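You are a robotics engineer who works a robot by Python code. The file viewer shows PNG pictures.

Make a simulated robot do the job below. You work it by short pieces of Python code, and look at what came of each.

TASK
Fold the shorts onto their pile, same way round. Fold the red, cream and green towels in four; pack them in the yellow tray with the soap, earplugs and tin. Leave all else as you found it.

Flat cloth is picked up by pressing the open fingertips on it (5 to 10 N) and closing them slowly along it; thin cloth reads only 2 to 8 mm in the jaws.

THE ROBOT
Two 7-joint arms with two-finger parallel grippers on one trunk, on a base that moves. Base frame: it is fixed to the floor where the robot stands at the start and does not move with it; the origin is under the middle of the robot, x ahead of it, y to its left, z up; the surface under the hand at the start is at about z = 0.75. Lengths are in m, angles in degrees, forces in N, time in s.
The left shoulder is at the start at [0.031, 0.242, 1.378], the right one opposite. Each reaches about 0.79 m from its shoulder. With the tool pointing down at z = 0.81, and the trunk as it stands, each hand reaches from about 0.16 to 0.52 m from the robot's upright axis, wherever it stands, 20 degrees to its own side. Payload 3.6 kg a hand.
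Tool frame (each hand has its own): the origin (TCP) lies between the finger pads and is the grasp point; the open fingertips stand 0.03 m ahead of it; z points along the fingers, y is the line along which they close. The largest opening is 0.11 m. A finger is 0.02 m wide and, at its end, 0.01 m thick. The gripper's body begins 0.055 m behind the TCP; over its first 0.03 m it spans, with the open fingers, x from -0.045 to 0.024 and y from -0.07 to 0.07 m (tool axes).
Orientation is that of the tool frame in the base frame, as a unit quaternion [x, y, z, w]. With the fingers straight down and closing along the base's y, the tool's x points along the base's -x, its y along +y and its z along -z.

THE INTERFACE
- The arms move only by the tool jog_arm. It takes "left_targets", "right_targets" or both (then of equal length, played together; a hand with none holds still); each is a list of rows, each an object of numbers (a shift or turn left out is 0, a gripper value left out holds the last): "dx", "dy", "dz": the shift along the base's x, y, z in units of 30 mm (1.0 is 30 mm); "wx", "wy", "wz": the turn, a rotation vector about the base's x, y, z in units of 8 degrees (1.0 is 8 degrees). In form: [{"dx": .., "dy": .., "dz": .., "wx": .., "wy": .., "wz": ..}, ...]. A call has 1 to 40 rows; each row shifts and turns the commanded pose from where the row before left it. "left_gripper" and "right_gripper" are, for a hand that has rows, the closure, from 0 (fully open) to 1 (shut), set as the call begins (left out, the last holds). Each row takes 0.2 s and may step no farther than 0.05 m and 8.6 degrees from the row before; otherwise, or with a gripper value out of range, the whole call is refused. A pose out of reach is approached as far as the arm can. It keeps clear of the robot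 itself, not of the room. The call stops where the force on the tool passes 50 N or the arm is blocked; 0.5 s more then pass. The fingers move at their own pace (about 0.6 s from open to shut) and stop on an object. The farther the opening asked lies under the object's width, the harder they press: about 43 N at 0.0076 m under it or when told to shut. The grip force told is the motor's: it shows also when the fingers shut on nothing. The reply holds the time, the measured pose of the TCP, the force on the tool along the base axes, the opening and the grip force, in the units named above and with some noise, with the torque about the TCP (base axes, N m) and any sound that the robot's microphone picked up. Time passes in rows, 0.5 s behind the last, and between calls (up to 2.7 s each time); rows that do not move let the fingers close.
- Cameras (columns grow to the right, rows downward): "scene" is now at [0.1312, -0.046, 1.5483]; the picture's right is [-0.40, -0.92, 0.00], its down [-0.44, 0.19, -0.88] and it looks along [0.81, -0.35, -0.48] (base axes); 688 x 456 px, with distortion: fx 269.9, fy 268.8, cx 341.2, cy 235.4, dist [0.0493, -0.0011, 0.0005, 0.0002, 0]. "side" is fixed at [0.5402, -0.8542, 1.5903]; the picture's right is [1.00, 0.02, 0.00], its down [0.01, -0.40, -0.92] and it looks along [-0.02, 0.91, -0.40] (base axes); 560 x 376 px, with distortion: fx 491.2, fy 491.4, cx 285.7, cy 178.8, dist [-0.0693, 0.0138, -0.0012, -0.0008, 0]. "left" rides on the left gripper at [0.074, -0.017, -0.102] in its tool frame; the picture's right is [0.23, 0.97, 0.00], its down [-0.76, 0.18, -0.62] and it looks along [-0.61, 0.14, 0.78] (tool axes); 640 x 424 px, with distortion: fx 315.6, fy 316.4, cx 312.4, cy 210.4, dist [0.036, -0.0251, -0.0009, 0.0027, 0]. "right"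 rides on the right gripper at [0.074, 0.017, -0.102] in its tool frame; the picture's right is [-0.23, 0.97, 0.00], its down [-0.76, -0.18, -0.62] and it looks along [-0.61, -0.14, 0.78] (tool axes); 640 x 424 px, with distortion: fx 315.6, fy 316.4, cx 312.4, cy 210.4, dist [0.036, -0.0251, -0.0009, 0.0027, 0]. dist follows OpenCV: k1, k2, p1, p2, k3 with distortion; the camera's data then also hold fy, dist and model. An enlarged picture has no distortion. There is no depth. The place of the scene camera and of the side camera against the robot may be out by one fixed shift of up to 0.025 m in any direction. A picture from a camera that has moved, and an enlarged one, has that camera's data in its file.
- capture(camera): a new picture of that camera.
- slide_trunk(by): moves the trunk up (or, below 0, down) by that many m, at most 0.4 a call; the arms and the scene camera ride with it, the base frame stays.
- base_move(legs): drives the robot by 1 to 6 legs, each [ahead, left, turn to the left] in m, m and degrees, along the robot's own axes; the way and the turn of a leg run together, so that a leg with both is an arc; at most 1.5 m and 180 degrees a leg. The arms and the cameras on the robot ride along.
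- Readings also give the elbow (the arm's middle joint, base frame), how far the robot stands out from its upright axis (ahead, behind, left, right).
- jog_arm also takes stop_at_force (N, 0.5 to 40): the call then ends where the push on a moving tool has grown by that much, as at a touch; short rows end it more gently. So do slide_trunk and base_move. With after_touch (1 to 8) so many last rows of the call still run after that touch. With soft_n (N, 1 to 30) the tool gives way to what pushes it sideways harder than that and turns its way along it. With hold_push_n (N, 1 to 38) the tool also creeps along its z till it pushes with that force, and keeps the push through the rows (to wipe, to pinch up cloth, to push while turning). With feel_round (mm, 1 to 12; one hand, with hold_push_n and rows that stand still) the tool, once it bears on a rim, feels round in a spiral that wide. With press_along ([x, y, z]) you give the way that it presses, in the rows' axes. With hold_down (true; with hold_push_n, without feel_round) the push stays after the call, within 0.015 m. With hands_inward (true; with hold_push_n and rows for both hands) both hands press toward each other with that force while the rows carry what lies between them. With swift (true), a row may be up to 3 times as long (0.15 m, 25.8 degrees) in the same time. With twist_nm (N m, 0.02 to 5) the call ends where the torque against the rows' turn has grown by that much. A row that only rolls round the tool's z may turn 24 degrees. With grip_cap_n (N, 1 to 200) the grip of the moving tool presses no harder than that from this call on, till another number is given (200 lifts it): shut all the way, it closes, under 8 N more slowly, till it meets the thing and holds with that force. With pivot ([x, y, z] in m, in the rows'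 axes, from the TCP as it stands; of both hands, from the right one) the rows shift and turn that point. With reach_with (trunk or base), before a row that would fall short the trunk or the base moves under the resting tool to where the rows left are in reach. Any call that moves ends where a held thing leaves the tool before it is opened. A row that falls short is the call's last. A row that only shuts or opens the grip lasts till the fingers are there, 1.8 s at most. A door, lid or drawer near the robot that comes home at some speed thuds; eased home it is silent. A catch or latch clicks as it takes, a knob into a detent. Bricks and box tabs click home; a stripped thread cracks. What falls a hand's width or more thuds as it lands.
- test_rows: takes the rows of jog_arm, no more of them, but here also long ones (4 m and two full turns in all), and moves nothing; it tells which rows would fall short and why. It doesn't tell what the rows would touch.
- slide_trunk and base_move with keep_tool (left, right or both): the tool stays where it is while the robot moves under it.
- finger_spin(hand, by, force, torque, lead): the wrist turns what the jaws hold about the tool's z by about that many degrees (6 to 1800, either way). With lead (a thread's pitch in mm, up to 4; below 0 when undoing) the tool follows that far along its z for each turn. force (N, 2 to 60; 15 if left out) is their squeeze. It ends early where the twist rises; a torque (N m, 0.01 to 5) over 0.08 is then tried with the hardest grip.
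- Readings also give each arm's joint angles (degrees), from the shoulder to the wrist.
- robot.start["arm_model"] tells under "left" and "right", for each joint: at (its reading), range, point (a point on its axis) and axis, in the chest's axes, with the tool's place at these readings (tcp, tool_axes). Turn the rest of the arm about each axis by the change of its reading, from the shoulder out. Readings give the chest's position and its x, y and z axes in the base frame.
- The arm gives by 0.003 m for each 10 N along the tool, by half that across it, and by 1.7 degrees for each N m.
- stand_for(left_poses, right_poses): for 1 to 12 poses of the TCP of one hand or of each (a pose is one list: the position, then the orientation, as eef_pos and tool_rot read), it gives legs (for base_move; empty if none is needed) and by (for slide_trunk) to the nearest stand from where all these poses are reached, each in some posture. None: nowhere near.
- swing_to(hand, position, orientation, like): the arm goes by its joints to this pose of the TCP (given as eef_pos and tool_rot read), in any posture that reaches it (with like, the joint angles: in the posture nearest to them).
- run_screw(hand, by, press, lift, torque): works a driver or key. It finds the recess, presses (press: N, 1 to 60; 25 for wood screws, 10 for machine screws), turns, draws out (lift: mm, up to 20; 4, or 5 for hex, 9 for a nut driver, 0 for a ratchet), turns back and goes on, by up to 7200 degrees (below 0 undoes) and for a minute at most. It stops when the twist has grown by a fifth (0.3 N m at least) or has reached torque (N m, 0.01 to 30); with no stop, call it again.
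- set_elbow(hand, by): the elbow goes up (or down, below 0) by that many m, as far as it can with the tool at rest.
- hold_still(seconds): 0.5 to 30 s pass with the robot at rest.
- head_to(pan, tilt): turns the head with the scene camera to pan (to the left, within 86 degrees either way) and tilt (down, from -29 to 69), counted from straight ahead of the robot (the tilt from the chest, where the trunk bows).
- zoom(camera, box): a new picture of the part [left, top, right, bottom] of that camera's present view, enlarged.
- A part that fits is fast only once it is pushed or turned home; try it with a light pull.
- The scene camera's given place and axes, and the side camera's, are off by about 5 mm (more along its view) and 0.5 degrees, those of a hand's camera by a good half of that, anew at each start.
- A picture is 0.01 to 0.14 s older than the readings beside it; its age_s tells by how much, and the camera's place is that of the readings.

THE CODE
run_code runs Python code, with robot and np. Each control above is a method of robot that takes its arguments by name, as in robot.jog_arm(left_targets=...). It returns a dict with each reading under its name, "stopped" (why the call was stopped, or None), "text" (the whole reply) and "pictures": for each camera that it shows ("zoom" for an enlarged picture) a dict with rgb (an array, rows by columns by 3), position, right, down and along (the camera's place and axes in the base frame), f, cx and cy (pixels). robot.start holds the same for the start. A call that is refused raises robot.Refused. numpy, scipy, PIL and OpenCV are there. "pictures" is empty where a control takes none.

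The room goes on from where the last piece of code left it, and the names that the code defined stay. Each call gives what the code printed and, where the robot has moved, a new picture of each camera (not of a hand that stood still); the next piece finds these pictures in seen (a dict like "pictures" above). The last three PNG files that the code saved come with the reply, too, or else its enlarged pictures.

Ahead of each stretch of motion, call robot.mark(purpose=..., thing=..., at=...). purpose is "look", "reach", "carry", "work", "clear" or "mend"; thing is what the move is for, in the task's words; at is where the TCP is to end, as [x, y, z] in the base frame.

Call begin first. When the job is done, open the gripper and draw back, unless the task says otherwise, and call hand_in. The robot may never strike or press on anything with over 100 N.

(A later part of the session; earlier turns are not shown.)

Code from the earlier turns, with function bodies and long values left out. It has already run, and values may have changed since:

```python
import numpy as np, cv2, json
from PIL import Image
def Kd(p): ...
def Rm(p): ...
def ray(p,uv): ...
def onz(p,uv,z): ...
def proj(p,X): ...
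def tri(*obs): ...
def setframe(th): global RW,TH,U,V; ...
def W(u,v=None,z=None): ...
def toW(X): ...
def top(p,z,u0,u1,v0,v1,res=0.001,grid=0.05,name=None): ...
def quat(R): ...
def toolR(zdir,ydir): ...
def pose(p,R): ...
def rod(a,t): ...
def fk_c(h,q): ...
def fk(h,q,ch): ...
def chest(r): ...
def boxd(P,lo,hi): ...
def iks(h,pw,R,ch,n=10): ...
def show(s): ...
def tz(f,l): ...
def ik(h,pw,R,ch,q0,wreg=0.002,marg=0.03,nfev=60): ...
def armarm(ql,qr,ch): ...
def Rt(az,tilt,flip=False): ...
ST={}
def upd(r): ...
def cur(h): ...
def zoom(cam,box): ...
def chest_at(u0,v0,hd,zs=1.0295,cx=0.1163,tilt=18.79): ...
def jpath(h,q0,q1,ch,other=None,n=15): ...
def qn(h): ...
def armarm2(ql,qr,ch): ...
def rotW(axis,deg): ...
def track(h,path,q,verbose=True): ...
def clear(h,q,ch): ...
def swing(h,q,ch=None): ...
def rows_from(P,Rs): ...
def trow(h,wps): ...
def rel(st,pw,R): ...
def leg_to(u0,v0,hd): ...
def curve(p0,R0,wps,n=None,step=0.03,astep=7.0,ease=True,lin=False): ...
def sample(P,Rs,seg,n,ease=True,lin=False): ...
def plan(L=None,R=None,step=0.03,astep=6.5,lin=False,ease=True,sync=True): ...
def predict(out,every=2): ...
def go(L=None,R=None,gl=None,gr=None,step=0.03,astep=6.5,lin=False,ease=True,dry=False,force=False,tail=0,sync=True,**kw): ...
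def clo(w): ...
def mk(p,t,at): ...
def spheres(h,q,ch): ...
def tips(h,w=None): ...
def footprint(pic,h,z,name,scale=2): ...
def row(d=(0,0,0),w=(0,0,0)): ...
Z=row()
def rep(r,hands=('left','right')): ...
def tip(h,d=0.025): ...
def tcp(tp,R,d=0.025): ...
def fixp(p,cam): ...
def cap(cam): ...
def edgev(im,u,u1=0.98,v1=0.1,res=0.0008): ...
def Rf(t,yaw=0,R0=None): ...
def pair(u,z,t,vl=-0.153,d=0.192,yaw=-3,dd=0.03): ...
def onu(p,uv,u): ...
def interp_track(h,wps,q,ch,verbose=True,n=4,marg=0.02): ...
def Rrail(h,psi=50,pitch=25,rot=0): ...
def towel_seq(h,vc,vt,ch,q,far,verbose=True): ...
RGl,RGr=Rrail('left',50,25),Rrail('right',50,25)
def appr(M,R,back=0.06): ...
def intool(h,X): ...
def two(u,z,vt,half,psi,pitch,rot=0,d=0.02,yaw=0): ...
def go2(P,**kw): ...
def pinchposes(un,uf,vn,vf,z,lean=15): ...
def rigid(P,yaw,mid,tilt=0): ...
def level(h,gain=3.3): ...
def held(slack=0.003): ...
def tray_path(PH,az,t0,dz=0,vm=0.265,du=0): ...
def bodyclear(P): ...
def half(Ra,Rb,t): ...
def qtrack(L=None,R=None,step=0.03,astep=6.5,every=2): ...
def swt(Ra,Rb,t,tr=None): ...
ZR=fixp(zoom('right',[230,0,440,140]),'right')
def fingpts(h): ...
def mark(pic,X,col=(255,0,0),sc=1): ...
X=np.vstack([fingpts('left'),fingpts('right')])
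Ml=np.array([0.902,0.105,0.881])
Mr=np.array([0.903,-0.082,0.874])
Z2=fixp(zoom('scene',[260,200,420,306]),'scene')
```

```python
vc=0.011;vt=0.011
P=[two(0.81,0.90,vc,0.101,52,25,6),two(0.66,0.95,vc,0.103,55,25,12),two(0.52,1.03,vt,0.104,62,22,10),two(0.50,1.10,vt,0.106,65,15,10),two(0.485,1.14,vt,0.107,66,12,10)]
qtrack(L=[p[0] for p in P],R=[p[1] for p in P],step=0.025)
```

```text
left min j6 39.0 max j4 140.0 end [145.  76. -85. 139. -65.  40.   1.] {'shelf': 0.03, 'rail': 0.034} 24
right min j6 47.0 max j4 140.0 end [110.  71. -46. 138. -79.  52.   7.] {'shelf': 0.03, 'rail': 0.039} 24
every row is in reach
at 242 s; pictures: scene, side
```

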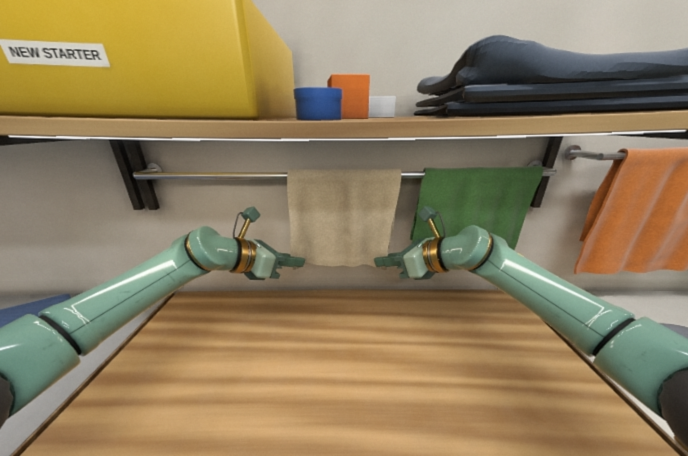

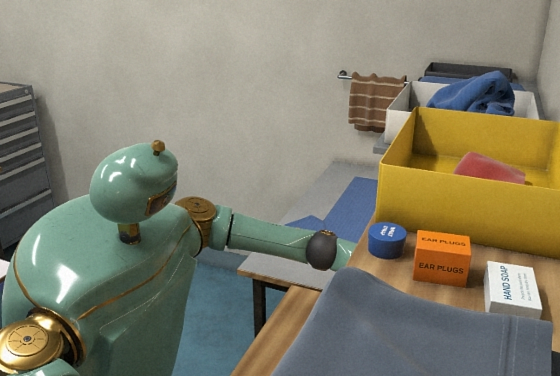

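```python
mk('carry','cream towel',P[-1][0][0])
go2(P,step=0.025)
r=robot.head_to(pan=0,tilt=48);upd(r)
```

```text
stopped: None  t 247.3
  left p [0.4775 0.1363 1.1463] z [ 0.36 -0.89 -0.27] y [-0.9  -0.41  0.16] F [ 0.6 -1.  -3.1] Mtool [-0.06  0.3  -0.01] w 0.0028 gf 42.5 q [115.  73. -50. 139. -76.  50.   7.] elb [0.33 0.54 1.05]
  right p [ 0.4783 -0.1136  1.1464] z [ 0.36  0.89 -0.27] y [ 0.9  -0.41 -0.16] F [-1.   1.8  0.4] Mtool [-0.21 -0.05  0.03] w 0.0028 gf 43.7 q [106.  68. -40. 138. -82.  55.   8.] elb [ 0.34 -0.52  1.04]
  base [0.076 0.011] -0.1 zs 1.0297
at 249 s; pictures: scene, right, left, side
```

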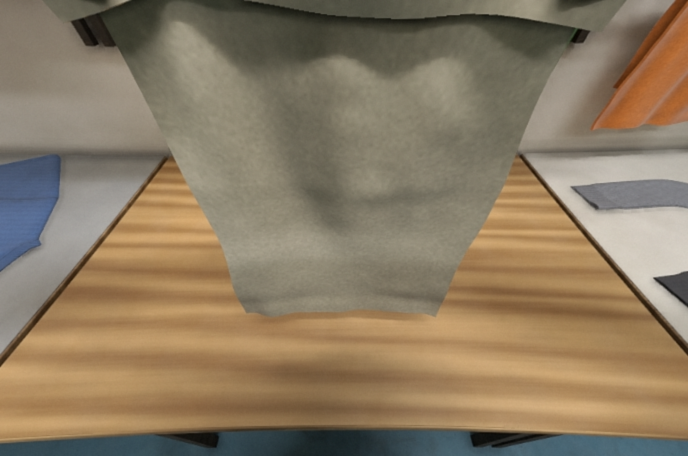

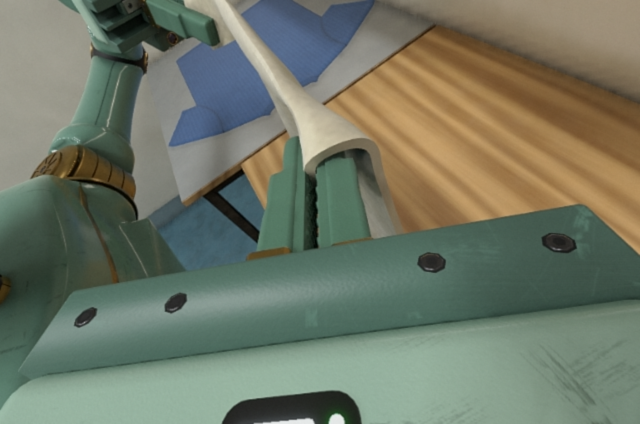

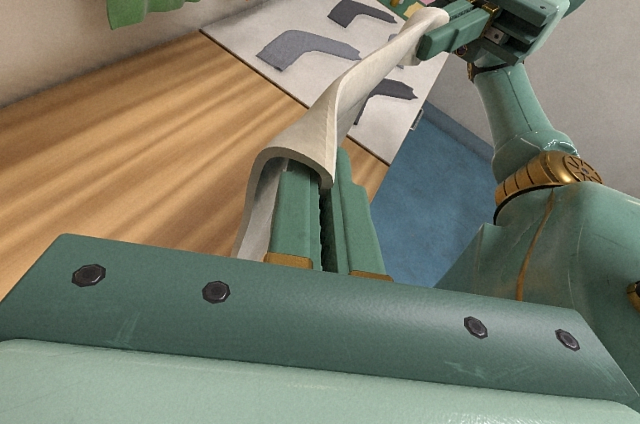

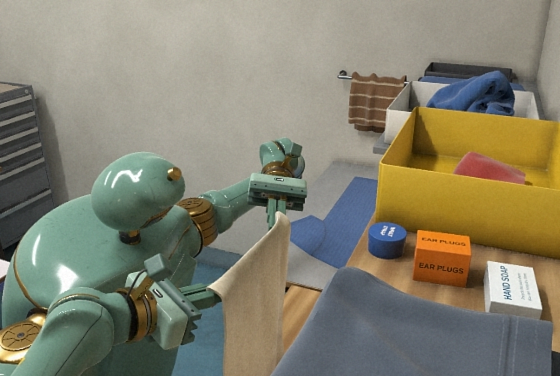

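```python
S=fixp(seen['scene'],'scene')
for z in(0.752,0.77,0.79): print([toW(onz(S,uv,z)).round(3) for uv in((247,313),(436,316))])
P=[two(0.505,1.10,vt,0.107,65,12,10),two(0.565,1.04,vt,0.106,62,13,10),two(0.64,0.965,vt,0.106,58,18,12),two(0.715,0.895,vt,0.105,55,25,18)]
qtrack(L=[p[0] for p in P],R=[p[1] for p in P],step=0.022)
```

```text
[array([0.521, 0.158, 0.752]), array([ 0.515, -0.135,  0.752])]
[array([0.512, 0.151, 0.77 ]), array([ 0.506, -0.128,  0.77 ])]
[array([0.502, 0.144, 0.79 ]), array([ 0.497, -0.121,  0.79 ])]
left min j6 34.0 max j4 140.0 end [105.  51. -87. 101. -85.  43. -16.] {'shelf': 0.031} 19
right min j6 43.0 max j4 140.0 end [ 92.  48. -69. 101. -97.  54. -16.] {'shelf': 0.031} 19
every row is in reach
at 250 s; pictures: scene, side
```

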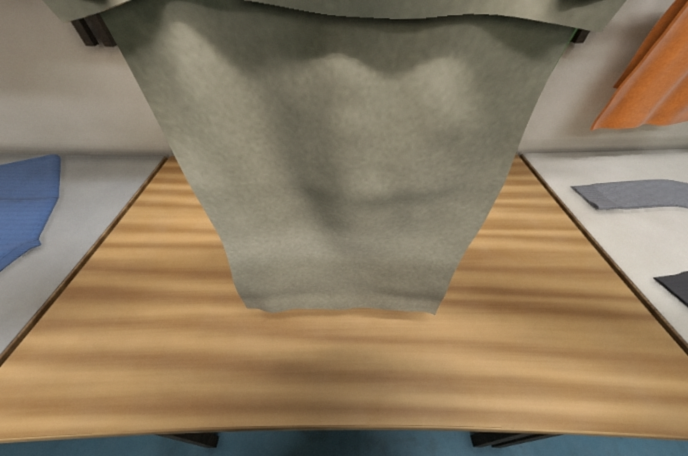

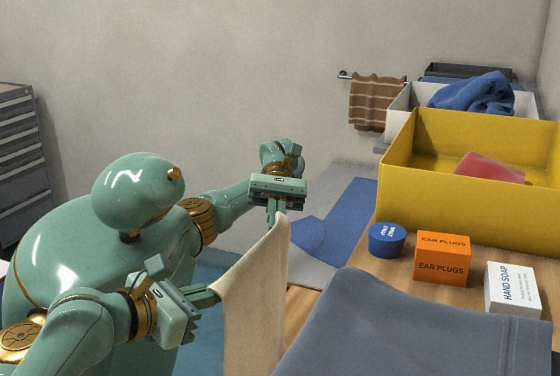

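```python
mk('work','cream towel',P[-1][0][0])
go2(P,step=0.022)
S=fixp(seen['scene'],'scene');_=top(S,0.753,0.42,0.86,-0.25,0.27,0.0006,name='a.png')
```

```text
stopped: None  t 254.6
  left p [0.7084 0.1308 0.9062] z [ 0.36 -0.74 -0.56] y [-0.78 -0.57  0.26] F [ 0.5 -0.9 -1.9] Mtool [-0.06  0.11  0.09] w 0.0028 gf 42.9 q [ 96.  50. -75. 101. -92.  50. -16.] elb [0.43 0.47 0.99]
  right p [ 0.7079 -0.1086  0.9059] z [ 0.36  0.75 -0.55] y [ 0.78 -0.57 -0.25] F [-1.2  0.9  0. ] Mtool [-0.12  0.04 -0.08] w 0.0028 gf 42.2 q [ 90.  48. -66. 101. -98.  55. -18.] elb [ 0.43 -0.45  0.96]
  base [0.076 0.011] -0.1 zs 1.0312
at 255 s; pictures: scene, right, left, side, a.png
```

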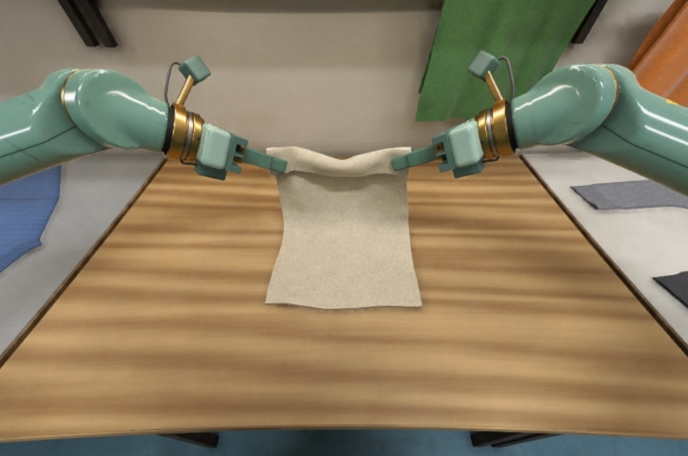

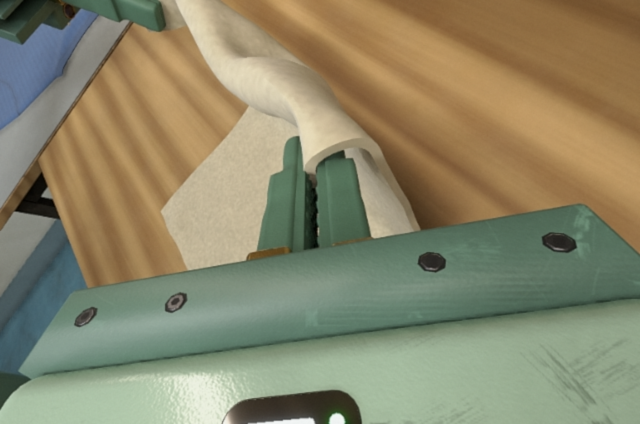

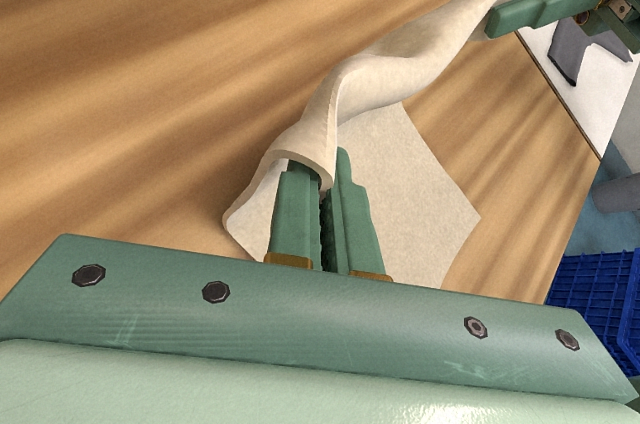

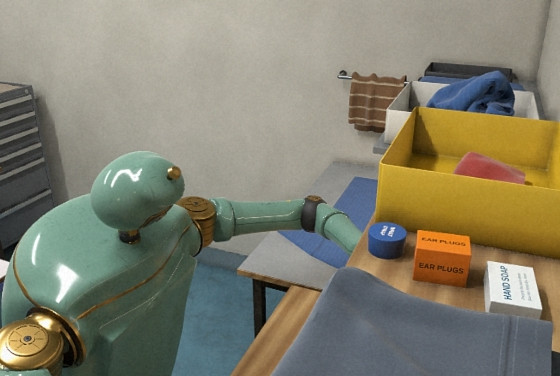

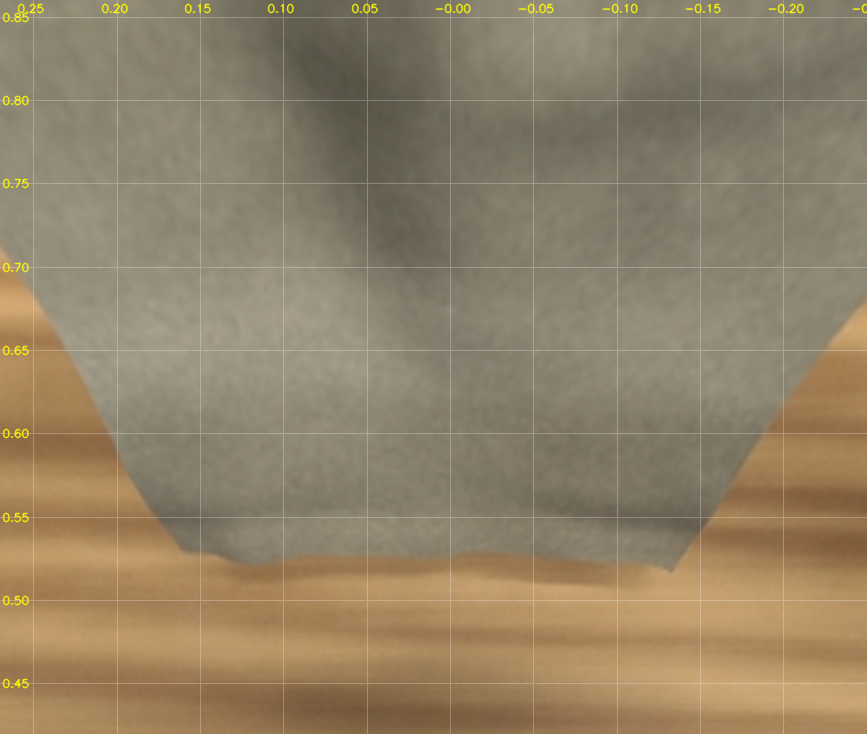

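```python
S=fixp(zoom('scene',[220,130,470,325]),'scene');_=top(S,0.753,0.47,0.86,-0.22,0.24,0.0005,name='a.png')
```

```text
at 255 s; pictures: a.png
```

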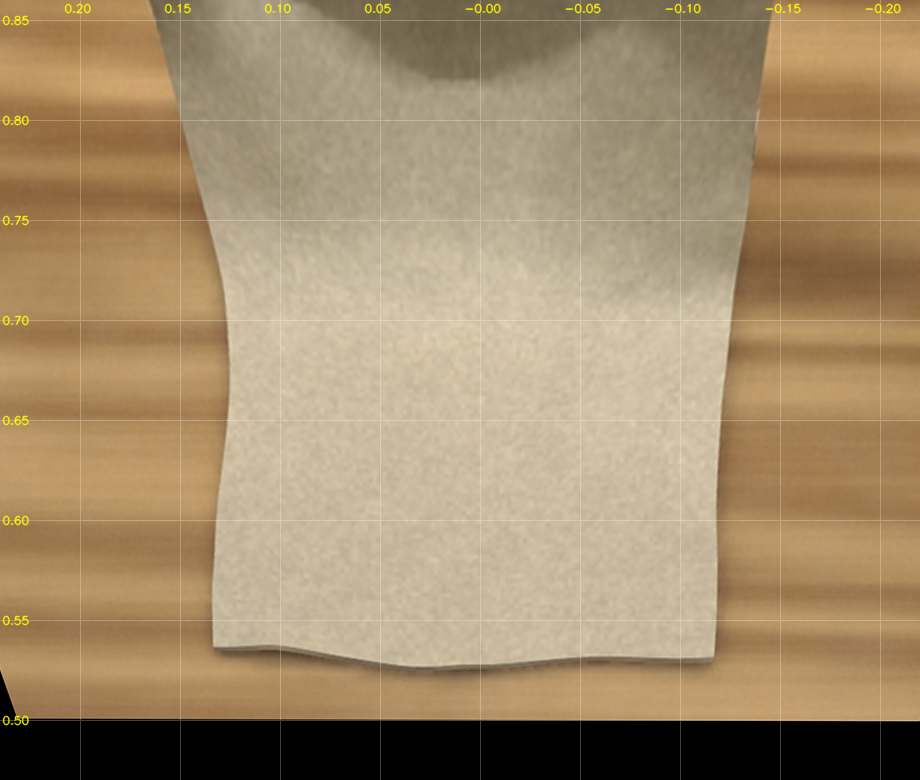

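```python
vt=0.006
P=[two(0.69,0.865,0.009,0.105,53,25,26),two(0.62,0.83,0.007,0.106,52,25,42),two(0.551,0.782,vt,0.106,50,25,66)]
qtrack(L=[p[0] for p in P],R=[p[1] for p in P],step=0.02)
mk('work','cream towel',P[-1][0][0])
go2(P,step=0.02)
S=fixp(zoom('scene',[220,160,470,345]),'scene');_=top(S,0.756,0.47,0.80,-0.22,0.24,0.0005,name='a.png')
```

```text
left min j6 50.0 max j4 113.0 end [ 89.  54. -84. 113. -85.  65.   6.] {'table': 0.034} 13
right min j6 55.0 max j4 113.0 end [ 82.  54. -75. 112. -90.  71.   4.] {'table': 0.034} 13
every row is in reach
stopped: None  t 257.5
  left p [0.5541 0.1261 0.7961] z [-0.15 -0.69 -0.7 ] y [-0.31 -0.64  0.7 ] F [ 0.2 -0.3 -1.8] Mtool [-0.12 -0.01  0.09] w 0.0028 gf 43.0 q [ 90.  54. -85. 113. -85.  65.   6.] elb [0.41 0.49 0.96]
  right p [ 0.5533 -0.1142  0.7959] z [-0.15  0.69 -0.71] y [ 0.31 -0.65 -0.7 ] F [0.6 0.8 0.3] Mtool [-0.08 -0.08 -0.1 ] w 0.0028 gf 43.3 q [ 82.  54. -74. 113. -91.  72.   5.] elb [ 0.4  -0.47  0.94]
  base [0.076 0.011] -0.1 zs 1.0301
at 257 s; pictures: scene, right, left, side, a.png
```

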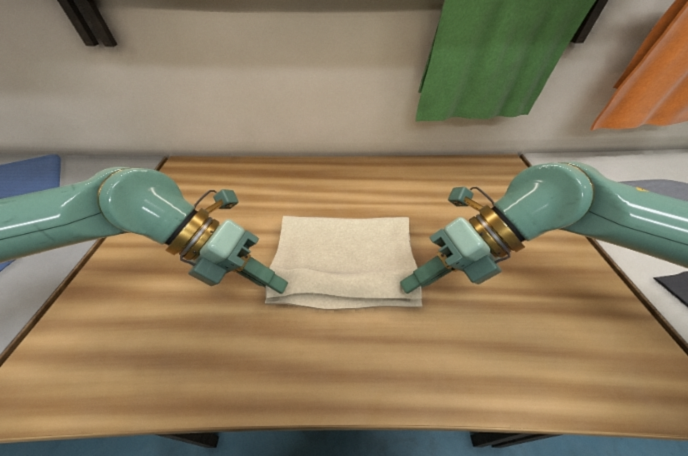

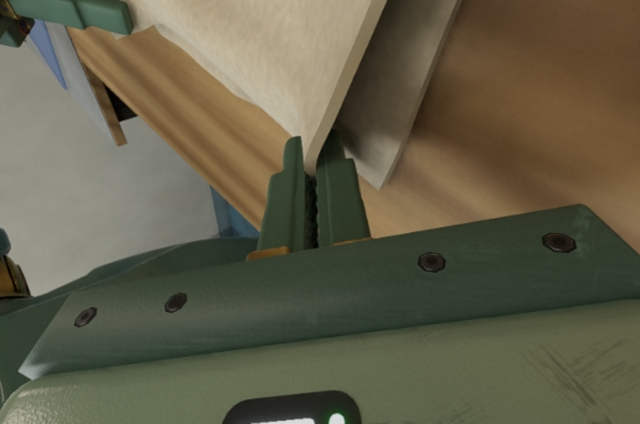

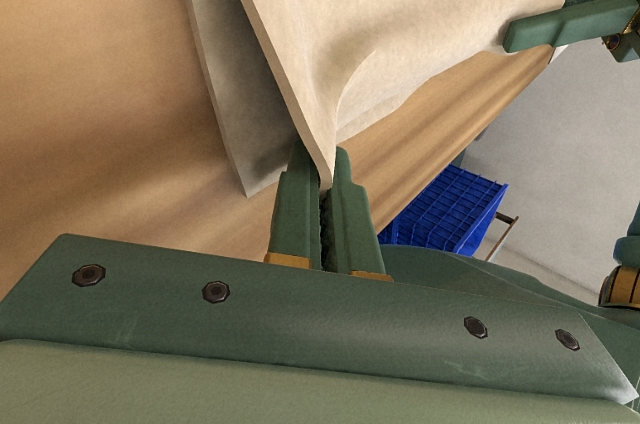

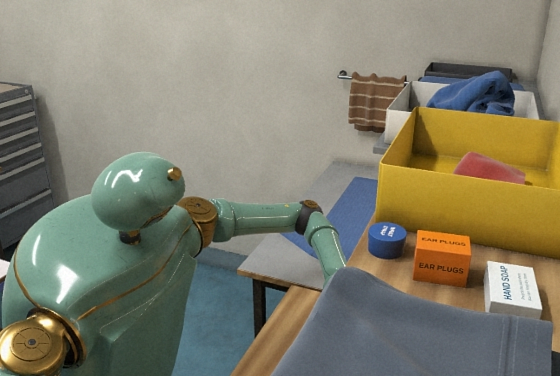

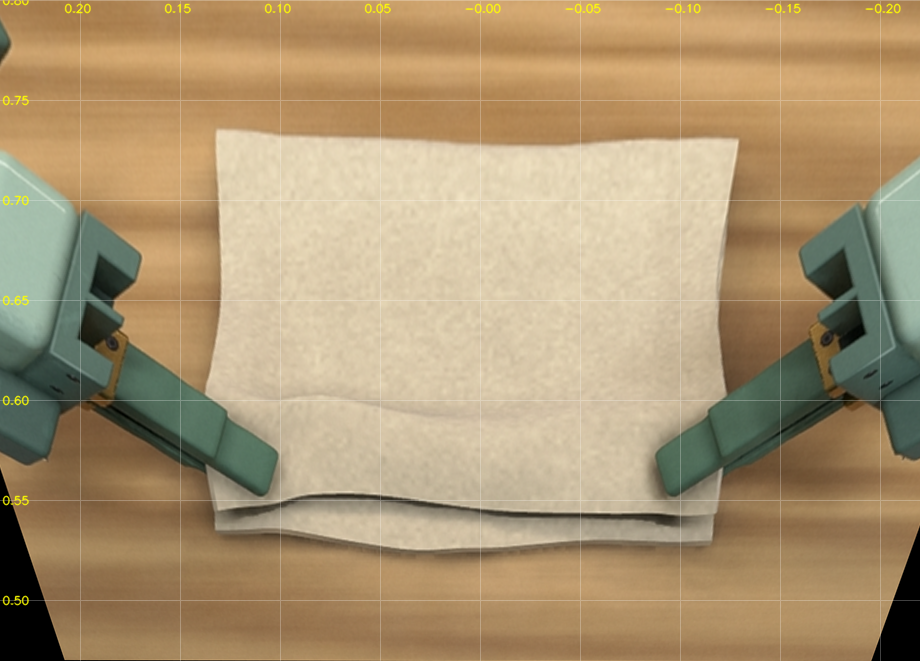

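```python
P=[two(0.551,0.786,vt,0.145,50,25,66),two(0.545,0.825,vt,0.175,40,30,62)]
mk('clear','cream towel',P[-1][0][0])
r=robot.jog_arm(left_targets=[Z],right_targets=[Z],left_gripper=clo(0.022),right_gripper=clo(0.022));upd(r)
go2(P,step=0.018)
S=fixp(zoom('scene',[220,160,470,345]),'scene');_=top(S,0.757,0.47,0.80,-0.22,0.24,0.0005,name='a.png')
```

```text
stopped: None  t 260.2
  left p [0.5468 0.1921 0.8413] z [-0.13 -0.56 -0.82] y [-0.3  -0.77  0.57] F [ 0.1 -0.3 -1.3] Mtool [-0.07 -0.   -0.01] w 0.022 gf 0.1 q [100.  63. -84. 118. -90.  80.   6.] elb [0.38 0.52 1.  ]
  right p [ 0.5471 -0.1807  0.8416] z [-0.13  0.56 -0.82] y [ 0.3  -0.77 -0.57] F [-0.6  0.3  0.4] Mtool [-0.06  0.05 -0.02] w 0.0217 gf 0.1 q [ 90.  63. -73. 117. -94.  86.   4.] elb [ 0.37 -0.5   0.98]
  base [0.076 0.011] -0.1 zs 1.03
at 260 s; pictures: scene, right, left, side, a.png
```

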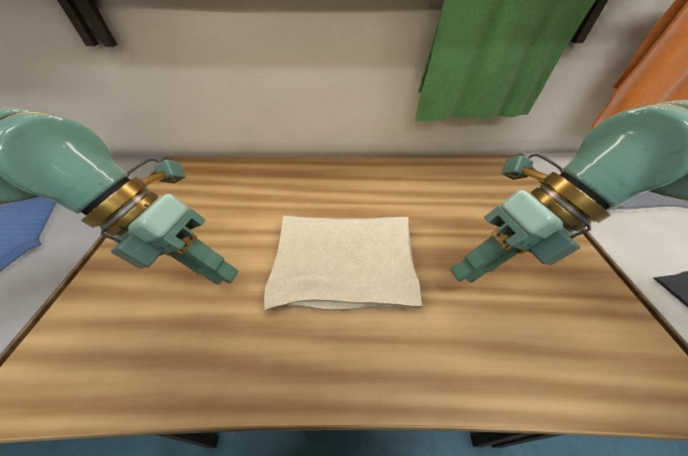

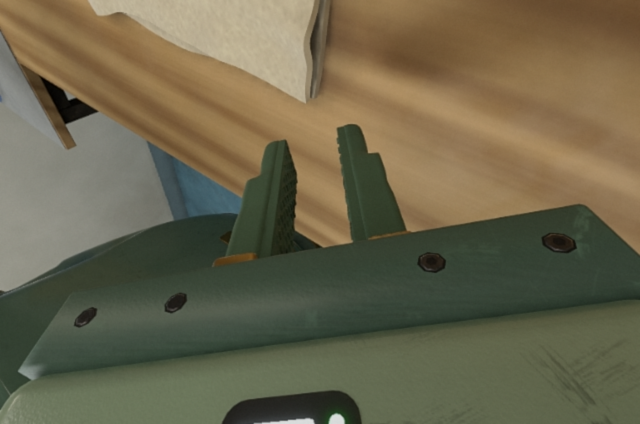

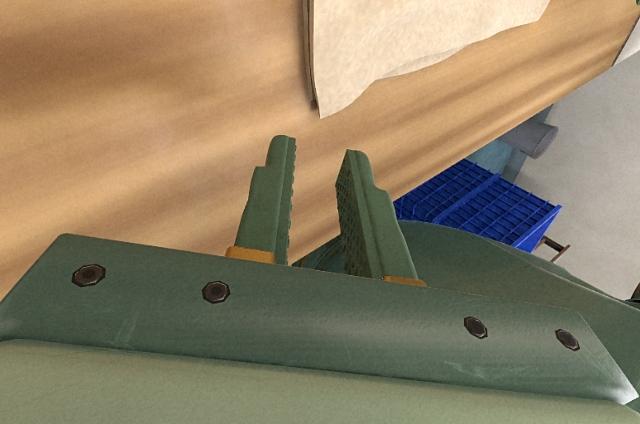

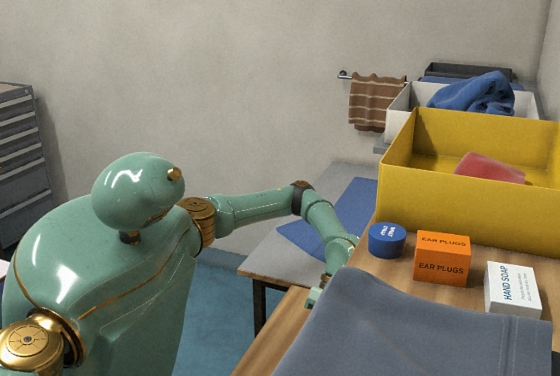

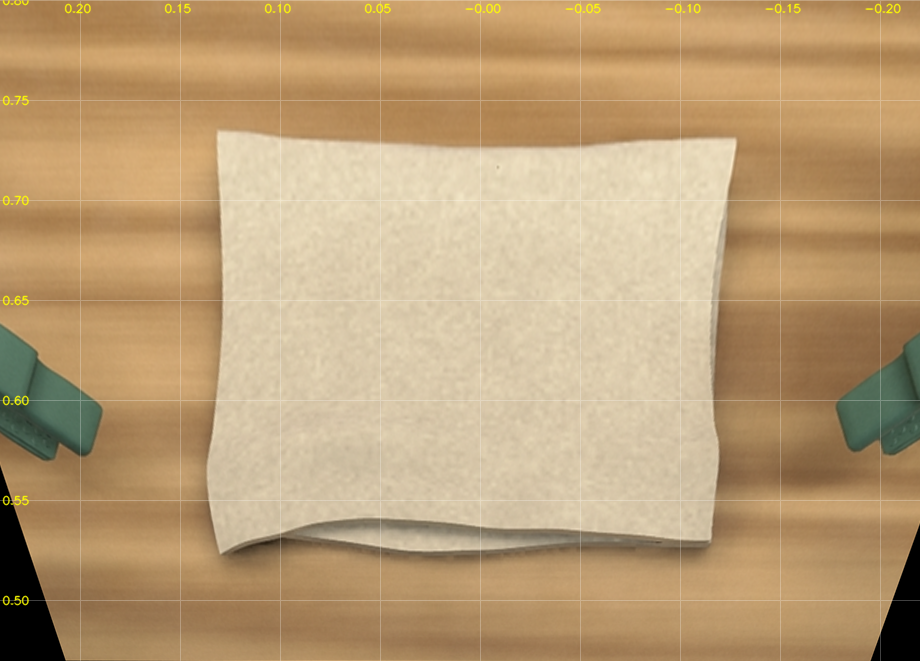

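```python
vl,vr=-0.005,-0.011
for lean,un in((15,0.548),(12,0.554),(13,0.553),(10,0.554)):
    A,B=pinchposes(un,0.706,vl,vl,0.767,lean=lean)
    B=(B[0]+np.array([0,vr-vl,0]),B[1])
    up=np.array([0,0,0.05])
    print(lean,un)
    go(L=[((0.64,0.11,0.865),swt(cur('left')[1],A[1],0.55)),(A[0]+up+[0,0.01,0],A[1]),A],R=[((0.54,-0.11,0.865),swt(cur('right')[1],B[1],0.55)),(B[0]+up-[0,0.01,0],B[1]),B],dry=True,step=0.025)
```

```text
15 0.548
14 rows; every row is in reach
({}, {'left': array([ 109.,   -1.,  -99.,   56., -115.,   99.,   26.]), 'right': array([ 110.,   17.,  -99.,  118., -140.,  103.,   71.])})
12 0.554
14 rows; every row is in reach
({'arms': 0.028}, {'left': array([ 109.,   -1.,  -99.,   56., -115.,   99.,   26.]), 'right': array([ 107.,   18.,  -96.,  115., -139.,  105.,   66.])})
13 0.553
14 rows; every row is in reach
({'arms': 0.031}, {'left': array([ 109.,   -1.,  -99.,   56., -115.,   99.,   26.]), 'right': array([ 108.,   17.,  -96.,  116., -140.,  105.,   67.])})
10 0.554
14 rows; every row is in reach
({'arms': 0.022}, {'left': array([ 109.,   -1.,  -99.,   56., -115.,   99.,   26.]), 'right': array([ 107.,   18.,  -95.,  114., -137.,  105.,   64.])})
at 260 s; pictures: scene, side
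```

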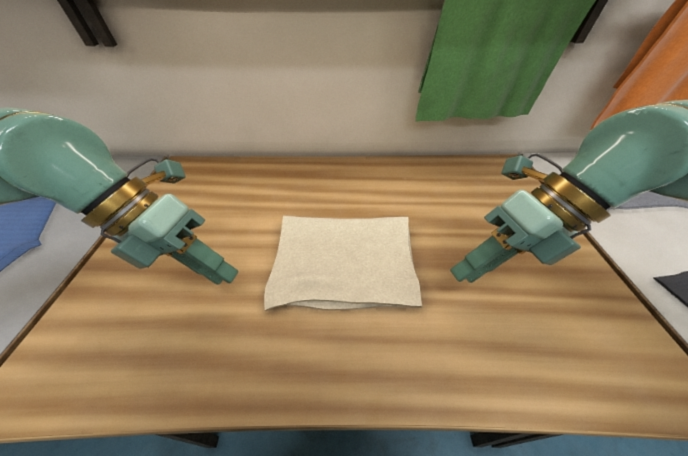

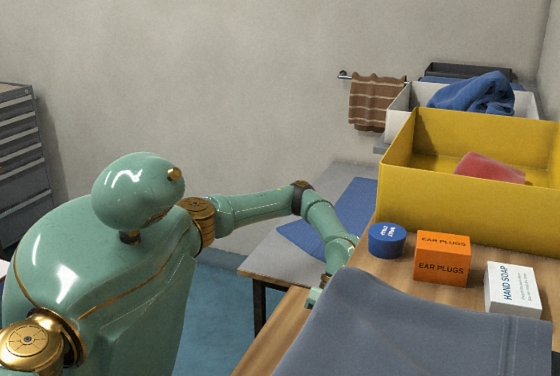

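```python
A,B=pinchposes(0.554,0.706,vl,vl,0.767,lean=12);B=(B[0]+np.array([0,vr-vl,0]),B[1])
mk('reach','cream towel',A[0]-[0,0,0.012])
go(L=[((0.64,0.11,0.865),swt(cur('left')[1],A[1],0.55)),(A[0]+up+[0,0.01,0],A[1]),A],R=[((0.54,-0.11,0.865),swt(cur('right')[1],B[1],0.55)),(B[0]+up-[0,0.01,0],B[1]),B],step=0.025,gl=clo(0.097),gr=clo(0.097))
dn=[row((0,0,-0.005))]*2+[Z]*4
r=rep(robot.jog_arm(left_targets=dn,right_targets=dn,hold_push_n=7,press_along=[0,0,-1]))
```

```text
stopped: None  t 263.3
  left p [ 0.7058 -0.005   0.7968] z [-0.01 -0.   -1.  ] y [ 0. -1.  0.] F [-0.1  0.1  0.1] Mtool [ 0.01  0.04 -0.02] w 0.097 gf 0.1 q [ 110.   -1. -101.   56. -112.   98.   26.] elb [0.52 0.22 1.03]
  right p [ 0.5479 -0.0111  0.799 ] z [ 0.21 -0.   -0.98] y [ 0. -1.  0.] F [0.3 0.4 0.1] Mtool [-0.06 -0.04 -0.01] w 0.0977 gf 0.1 q [ 107.   18.  -95.  115. -140.  106.   65.] elb [ 0.52 -0.3   1.01]
  base [0.076 0.011] -0.1 zs 1.0305
stopped: None  t 264.7
    left_mean force : [0.39, 0.4, 8.88]
    right_mean force : [0.49, -0.35, 7.42]
  left p [ 0.7061 -0.0048  0.7865] z [-0. -0. -1.] y [ 0. -1.  0.] F [1.2 0.3 7.2] Mtool [ 0.08  0.03 -0.  ] w 0.097 gf 0.2 q [ 109.   -1. -102.   55. -112.   97.   27.] elb [0.52 0.22 1.02]
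  right p [ 0.5476 -0.0104  0.785 ] z [ 0.21 -0.01 -0.98] y [ 0.   -1.    0.01] F [-0.4 -0.1  7.4] Mtool [-0.16  0.   -0.05] w 0.0964 gf 0.0 q [ 105.   17.  -97.  114. -141.  104.   66.] elb [ 0.52 -0.3   1.  ]
  base [0.076 0.011] -0.1 zs 1.0307
at 265 s; pictures: scene, right, left, side
```

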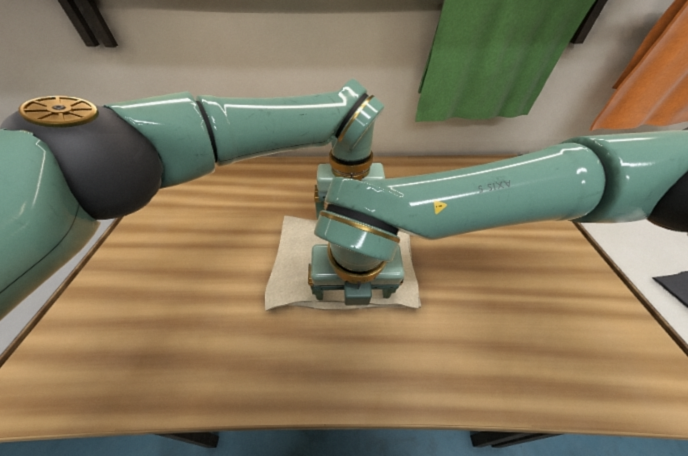

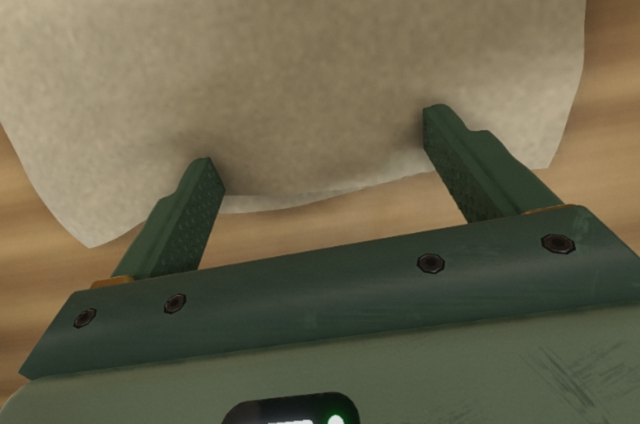

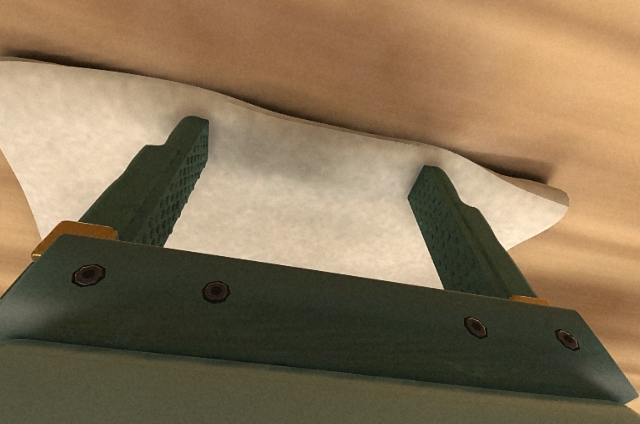

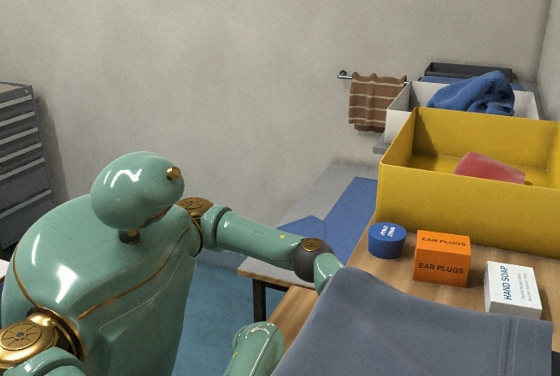

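```python
mk('work','cream towel',cur('left')[0])
r=rep(robot.jog_arm(left_targets=[level('left')]+[Z]*5,right_targets=[level('right',2.2)]+[Z]*5,left_gripper=clo(0.045),right_gripper=clo(0.045),hold_push_n=7,press_along=[0,0,-1],grip_cap_n=40))
```

```text
stopped: None  t 266.6
    left_mean force : [0.42, 0.27, 7.06]
    right_mean force : [0.38, -0.23, 7.33]
  left p [ 0.7056 -0.0054  0.7864] z [ 0.  0. -1.] y [-0. -1. -0.] F [1.  0.5 7.6] Mtool [ 0.01  0.02 -0.01] w 0.045 gf 1.3 q [ 109.   -1. -102.   56. -112.   96.   27.] elb [0.52 0.22 1.02]
  right p [ 0.5477 -0.0107  0.7854] z [ 0.21 -0.   -0.98] y [-0.   -1.    0.01] F [ 0.5 -0.7  8.4] Mtool [-0.1   0.01 -0.02] w 0.0443 gf 1.7 q [ 105.   17.  -97.  115. -141.  104.   66.] elb [ 0.52 -0.3   1.  ]
  base [0.076 0.011] -0.1 zs 1.0308
at 267 s; pictures: scene, right, left, side
```

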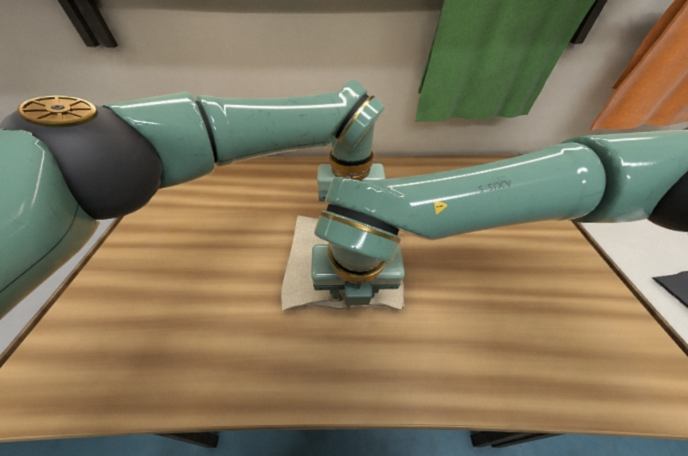

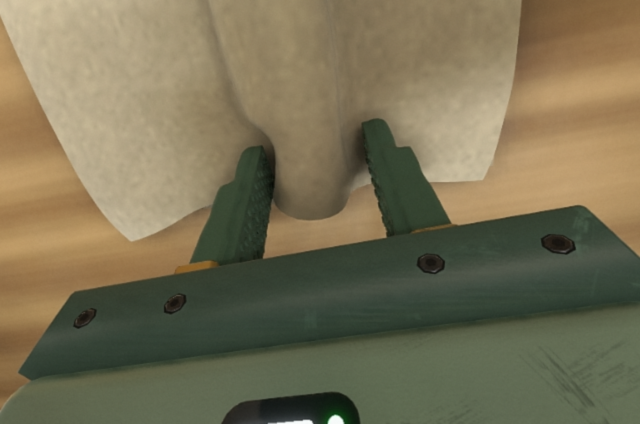

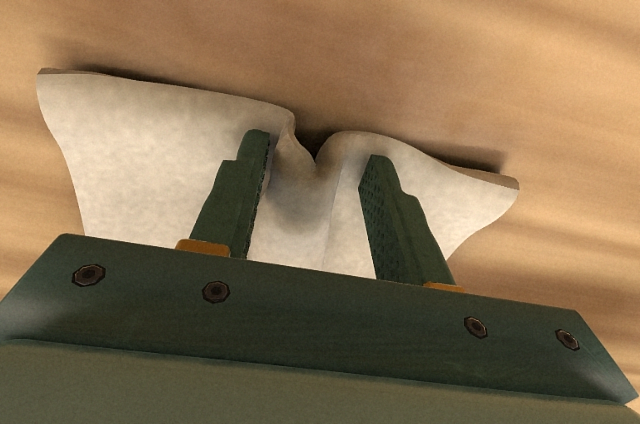

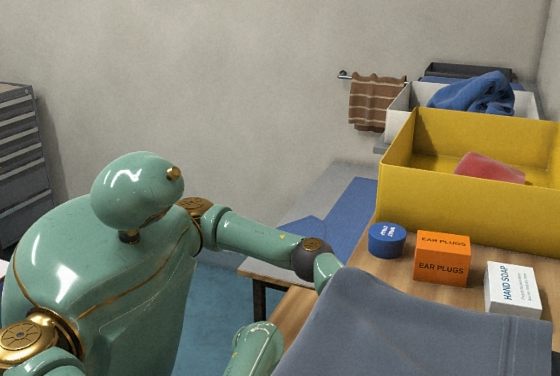

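```python
r=rep(robot.jog_arm(left_targets=[Z]*6,right_targets=[Z]*6,left_gripper=1,right_gripper=1,hold_push_n=7,press_along=[0,0,-1],grip_cap_n=40))
Z2=zoom('scene',[280,250,420,342]);Image.fromarray(Z2['rgb']).save('a.png')
PH,mid,az=held(0.003);print(mid,az)
```

```text
stopped: None  t 268.9
    left_mean force : [-0.46, 1.2, 7.66]
    right_mean force : [1.7, -1.35, 7.08]
  left p [ 0.7058 -0.005   0.7876] z [-0. -0. -1.] y [-0.01 -1.    0.  ] F [-1.   1.2  8.2] Mtool [-0.04 -0.05  0.04] w 0.0124 gf 40.6 q [ 109.   -1. -102.   56. -112.   97.   26.] elb [0.52 0.22 1.02]
  right p [ 0.5479 -0.0101  0.7867] z [ 0.21 -0.01 -0.98] y [-0.   -1.    0.01] F [ 2.2 -0.9  5.4] Mtool [-0.14  0.15 -0.02] w 0.0112 gf 39.3 q [ 105.   17.  -97.  114. -141.  105.   66.] elb [ 0.52 -0.3   1.  ]
  base [0.076 0.011] -0.1 zs 1.0308
[ 0.63   -0.0077  0.7575] 2.0098697198229116
at 269 s; pictures: scene, right, left, side, a.png
```

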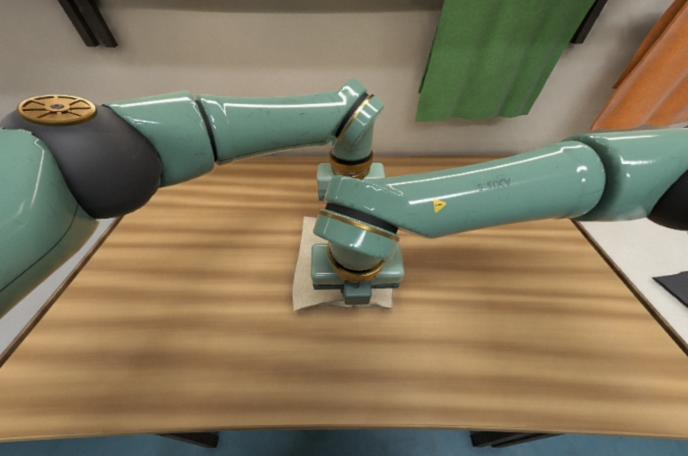

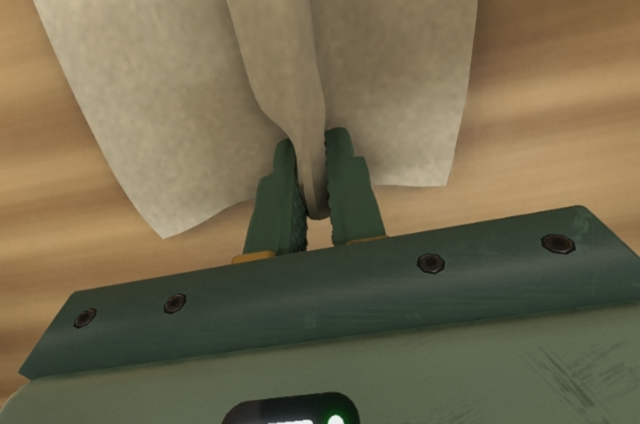

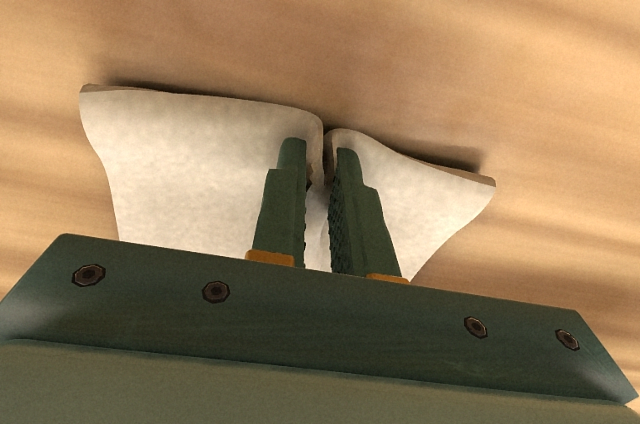

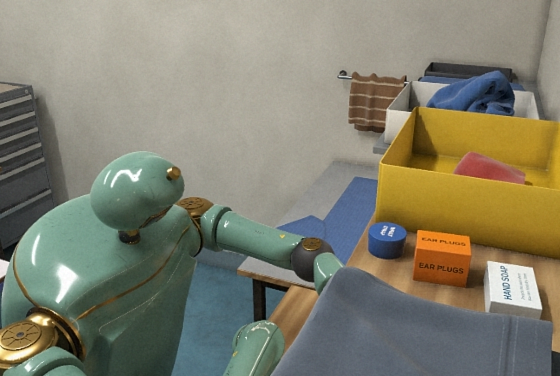

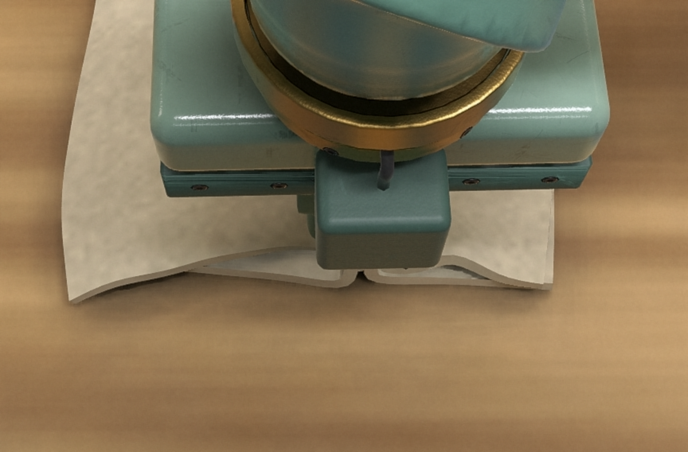

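```python
P=[rigid(PH,0,mid+[-0.015,0,0.075]),rigid(PH,45,(0.572,0.005,0.865)),rigid(PH,80,(0.535,0.025,0.925),5),rigid(PH,90-az,(0.525,0.05,1.025),10)]
qtrack(L=[p[0] for p in P],R=[p[1] for p in P],step=0.022)
go2(P,step=0.022,dry=True)
```

```text
left min j6 98.0 max j4 118.0 end [ 134.   33.  -75.  115. -116.  132.  126.] {'shelf': 0.017} 24
right min j6 99.0 max j4 127.0 end [ 137.   28.  -80.  113. -102.  107.  -33.] {} 24
every row is in reach
23 rows; every row is in reach
({'l_shelf': 0.019, 'arms': 0.015}, {'left': array([ 131.,   32.,  -72.,  115., -121.,  137.,  124.]), 'right': array([ 138.,   28.,  -80.,  113., -101.,  107.,  -33.])})
at 269 s; pictures: scene, side
```

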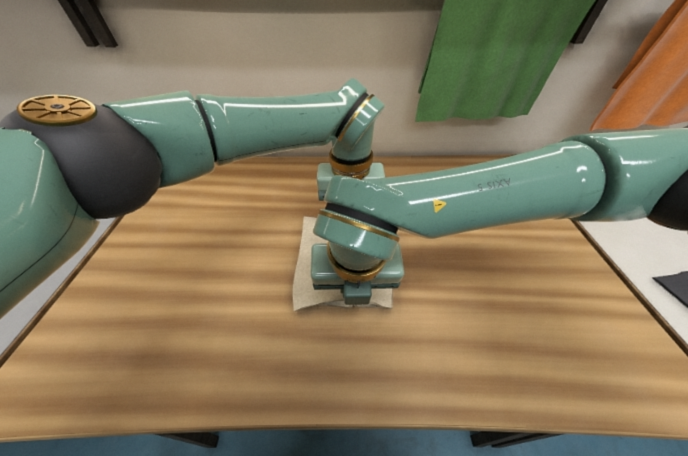

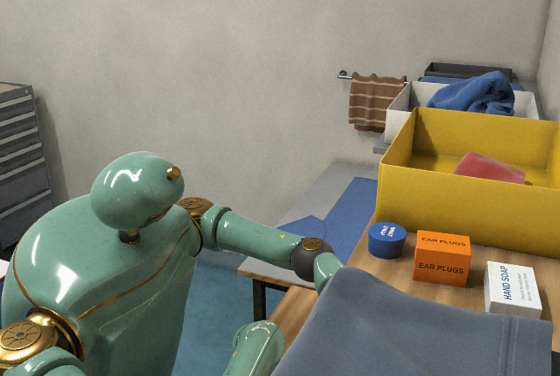

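```python
for P in ([rigid(PH,0,mid+[-0.018,0,0.07]),rigid(PH,42,(0.568,0.0,0.85)),rigid(PH,80,(0.53,0.01,0.905),5),rigid(PH,90-az,(0.522,0.03,1.015),10)],
          [rigid(PH,0,mid+[-0.018,0,0.07]),rigid(PH,42,(0.568,-0.01,0.85)),rigid(PH,80,(0.53,-0.01,0.905),5),rigid(PH,90-az,(0.522,0.0,1.015),10)]):
    go2(P,step=0.022,dry=True)
```

```text
23 rows; every row is in reach
({'l_shelf': 0.032, 'arms': 0.015}, {'left': array([ 131.,   29.,  -73.,  115., -120.,  134.,  128.]), 'right': array([ 138.,   32.,  -82.,  117., -100.,  104.,  -33.])})
23 rows; every row is in reach
({'l_shelf': 0.032, 'arms': 0.015}, {'left': array([ 130.,   24.,  -73.,  112., -121.,  134.,  131.]), 'right': array([ 137.,   37.,  -81.,  119., -101.,  107.,  -37.])})
at 269 s; pictures: scene, side
```

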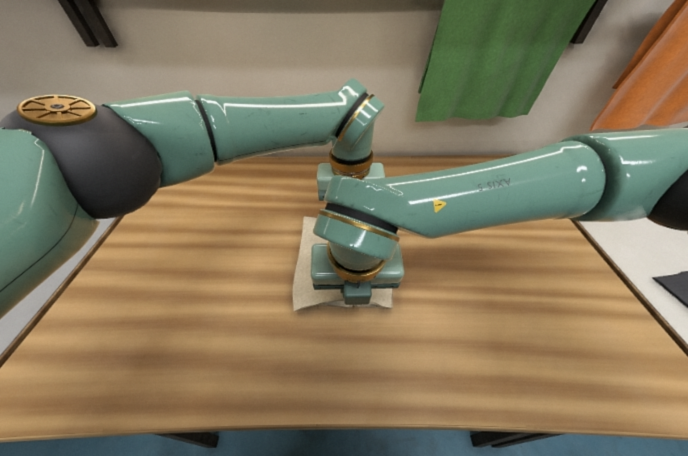

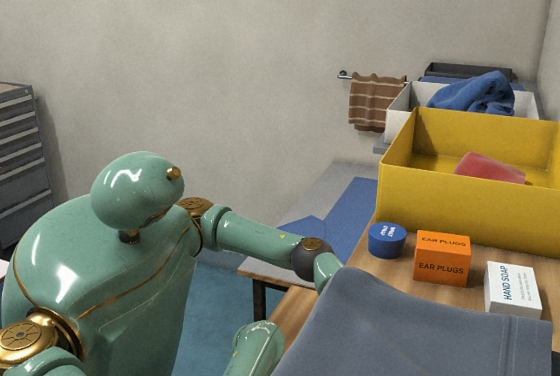

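```python
P=[rigid(PH,0,mid+[-0.018,0,0.07]),rigid(PH,42,(0.568,0.0,0.85)),rigid(PH,80,(0.53,0.01,0.905),5),rigid(PH,90-az,(0.522,0.03,1.015),10)]
ch=chest(ST);qs={h:qn(h) for h in('left','right')}
for p in P:
    for (pp,R),h in zip(p,('left','right')): qs[h]=ik(h,pp,R,ch,qs[h],marg=-1,nfev=25)['q']
    print(armarm2(qs['left'],qs['right'],ch))
mk('work','cream towel',P[-1][0][0])
go2(P,step=0.022)
```

```text
(0.024, 6, 9)
(0.024, 6, 9)
(0.024, 6, 9)
(0.024, 6, 9)
stopped: None  t 273.9
  left p [0.5175 0.1041 1.0419] z [ 0.17 -0.   -0.99] y [ 0.98 -0.04  0.17] F [-0.1 -0.1 -0.5] Mtool [0.06 0.01 0.14] w 0.0109 gf 34.7 q [ 135.   30.  -78.  115. -113.  127.  132.] elb [0.46 0.38 1.16]
  right p [ 0.5158 -0.0514  1.0408] z [ 0.18  0.21 -0.96] y [ 0.98 -0.03  0.18] F [ 0.1  0.4 -0.6] Mtool [ 0.07 -0.05  0.24] w 0.0109 gf 38.3 q [ 137.   32.  -80.  117. -101.  106.  -33.] elb [ 0.46 -0.37  1.16]
  base [0.076 0.011] -0.1 zs 1.0306
at 274 s; pictures: scene, right, left, side
```

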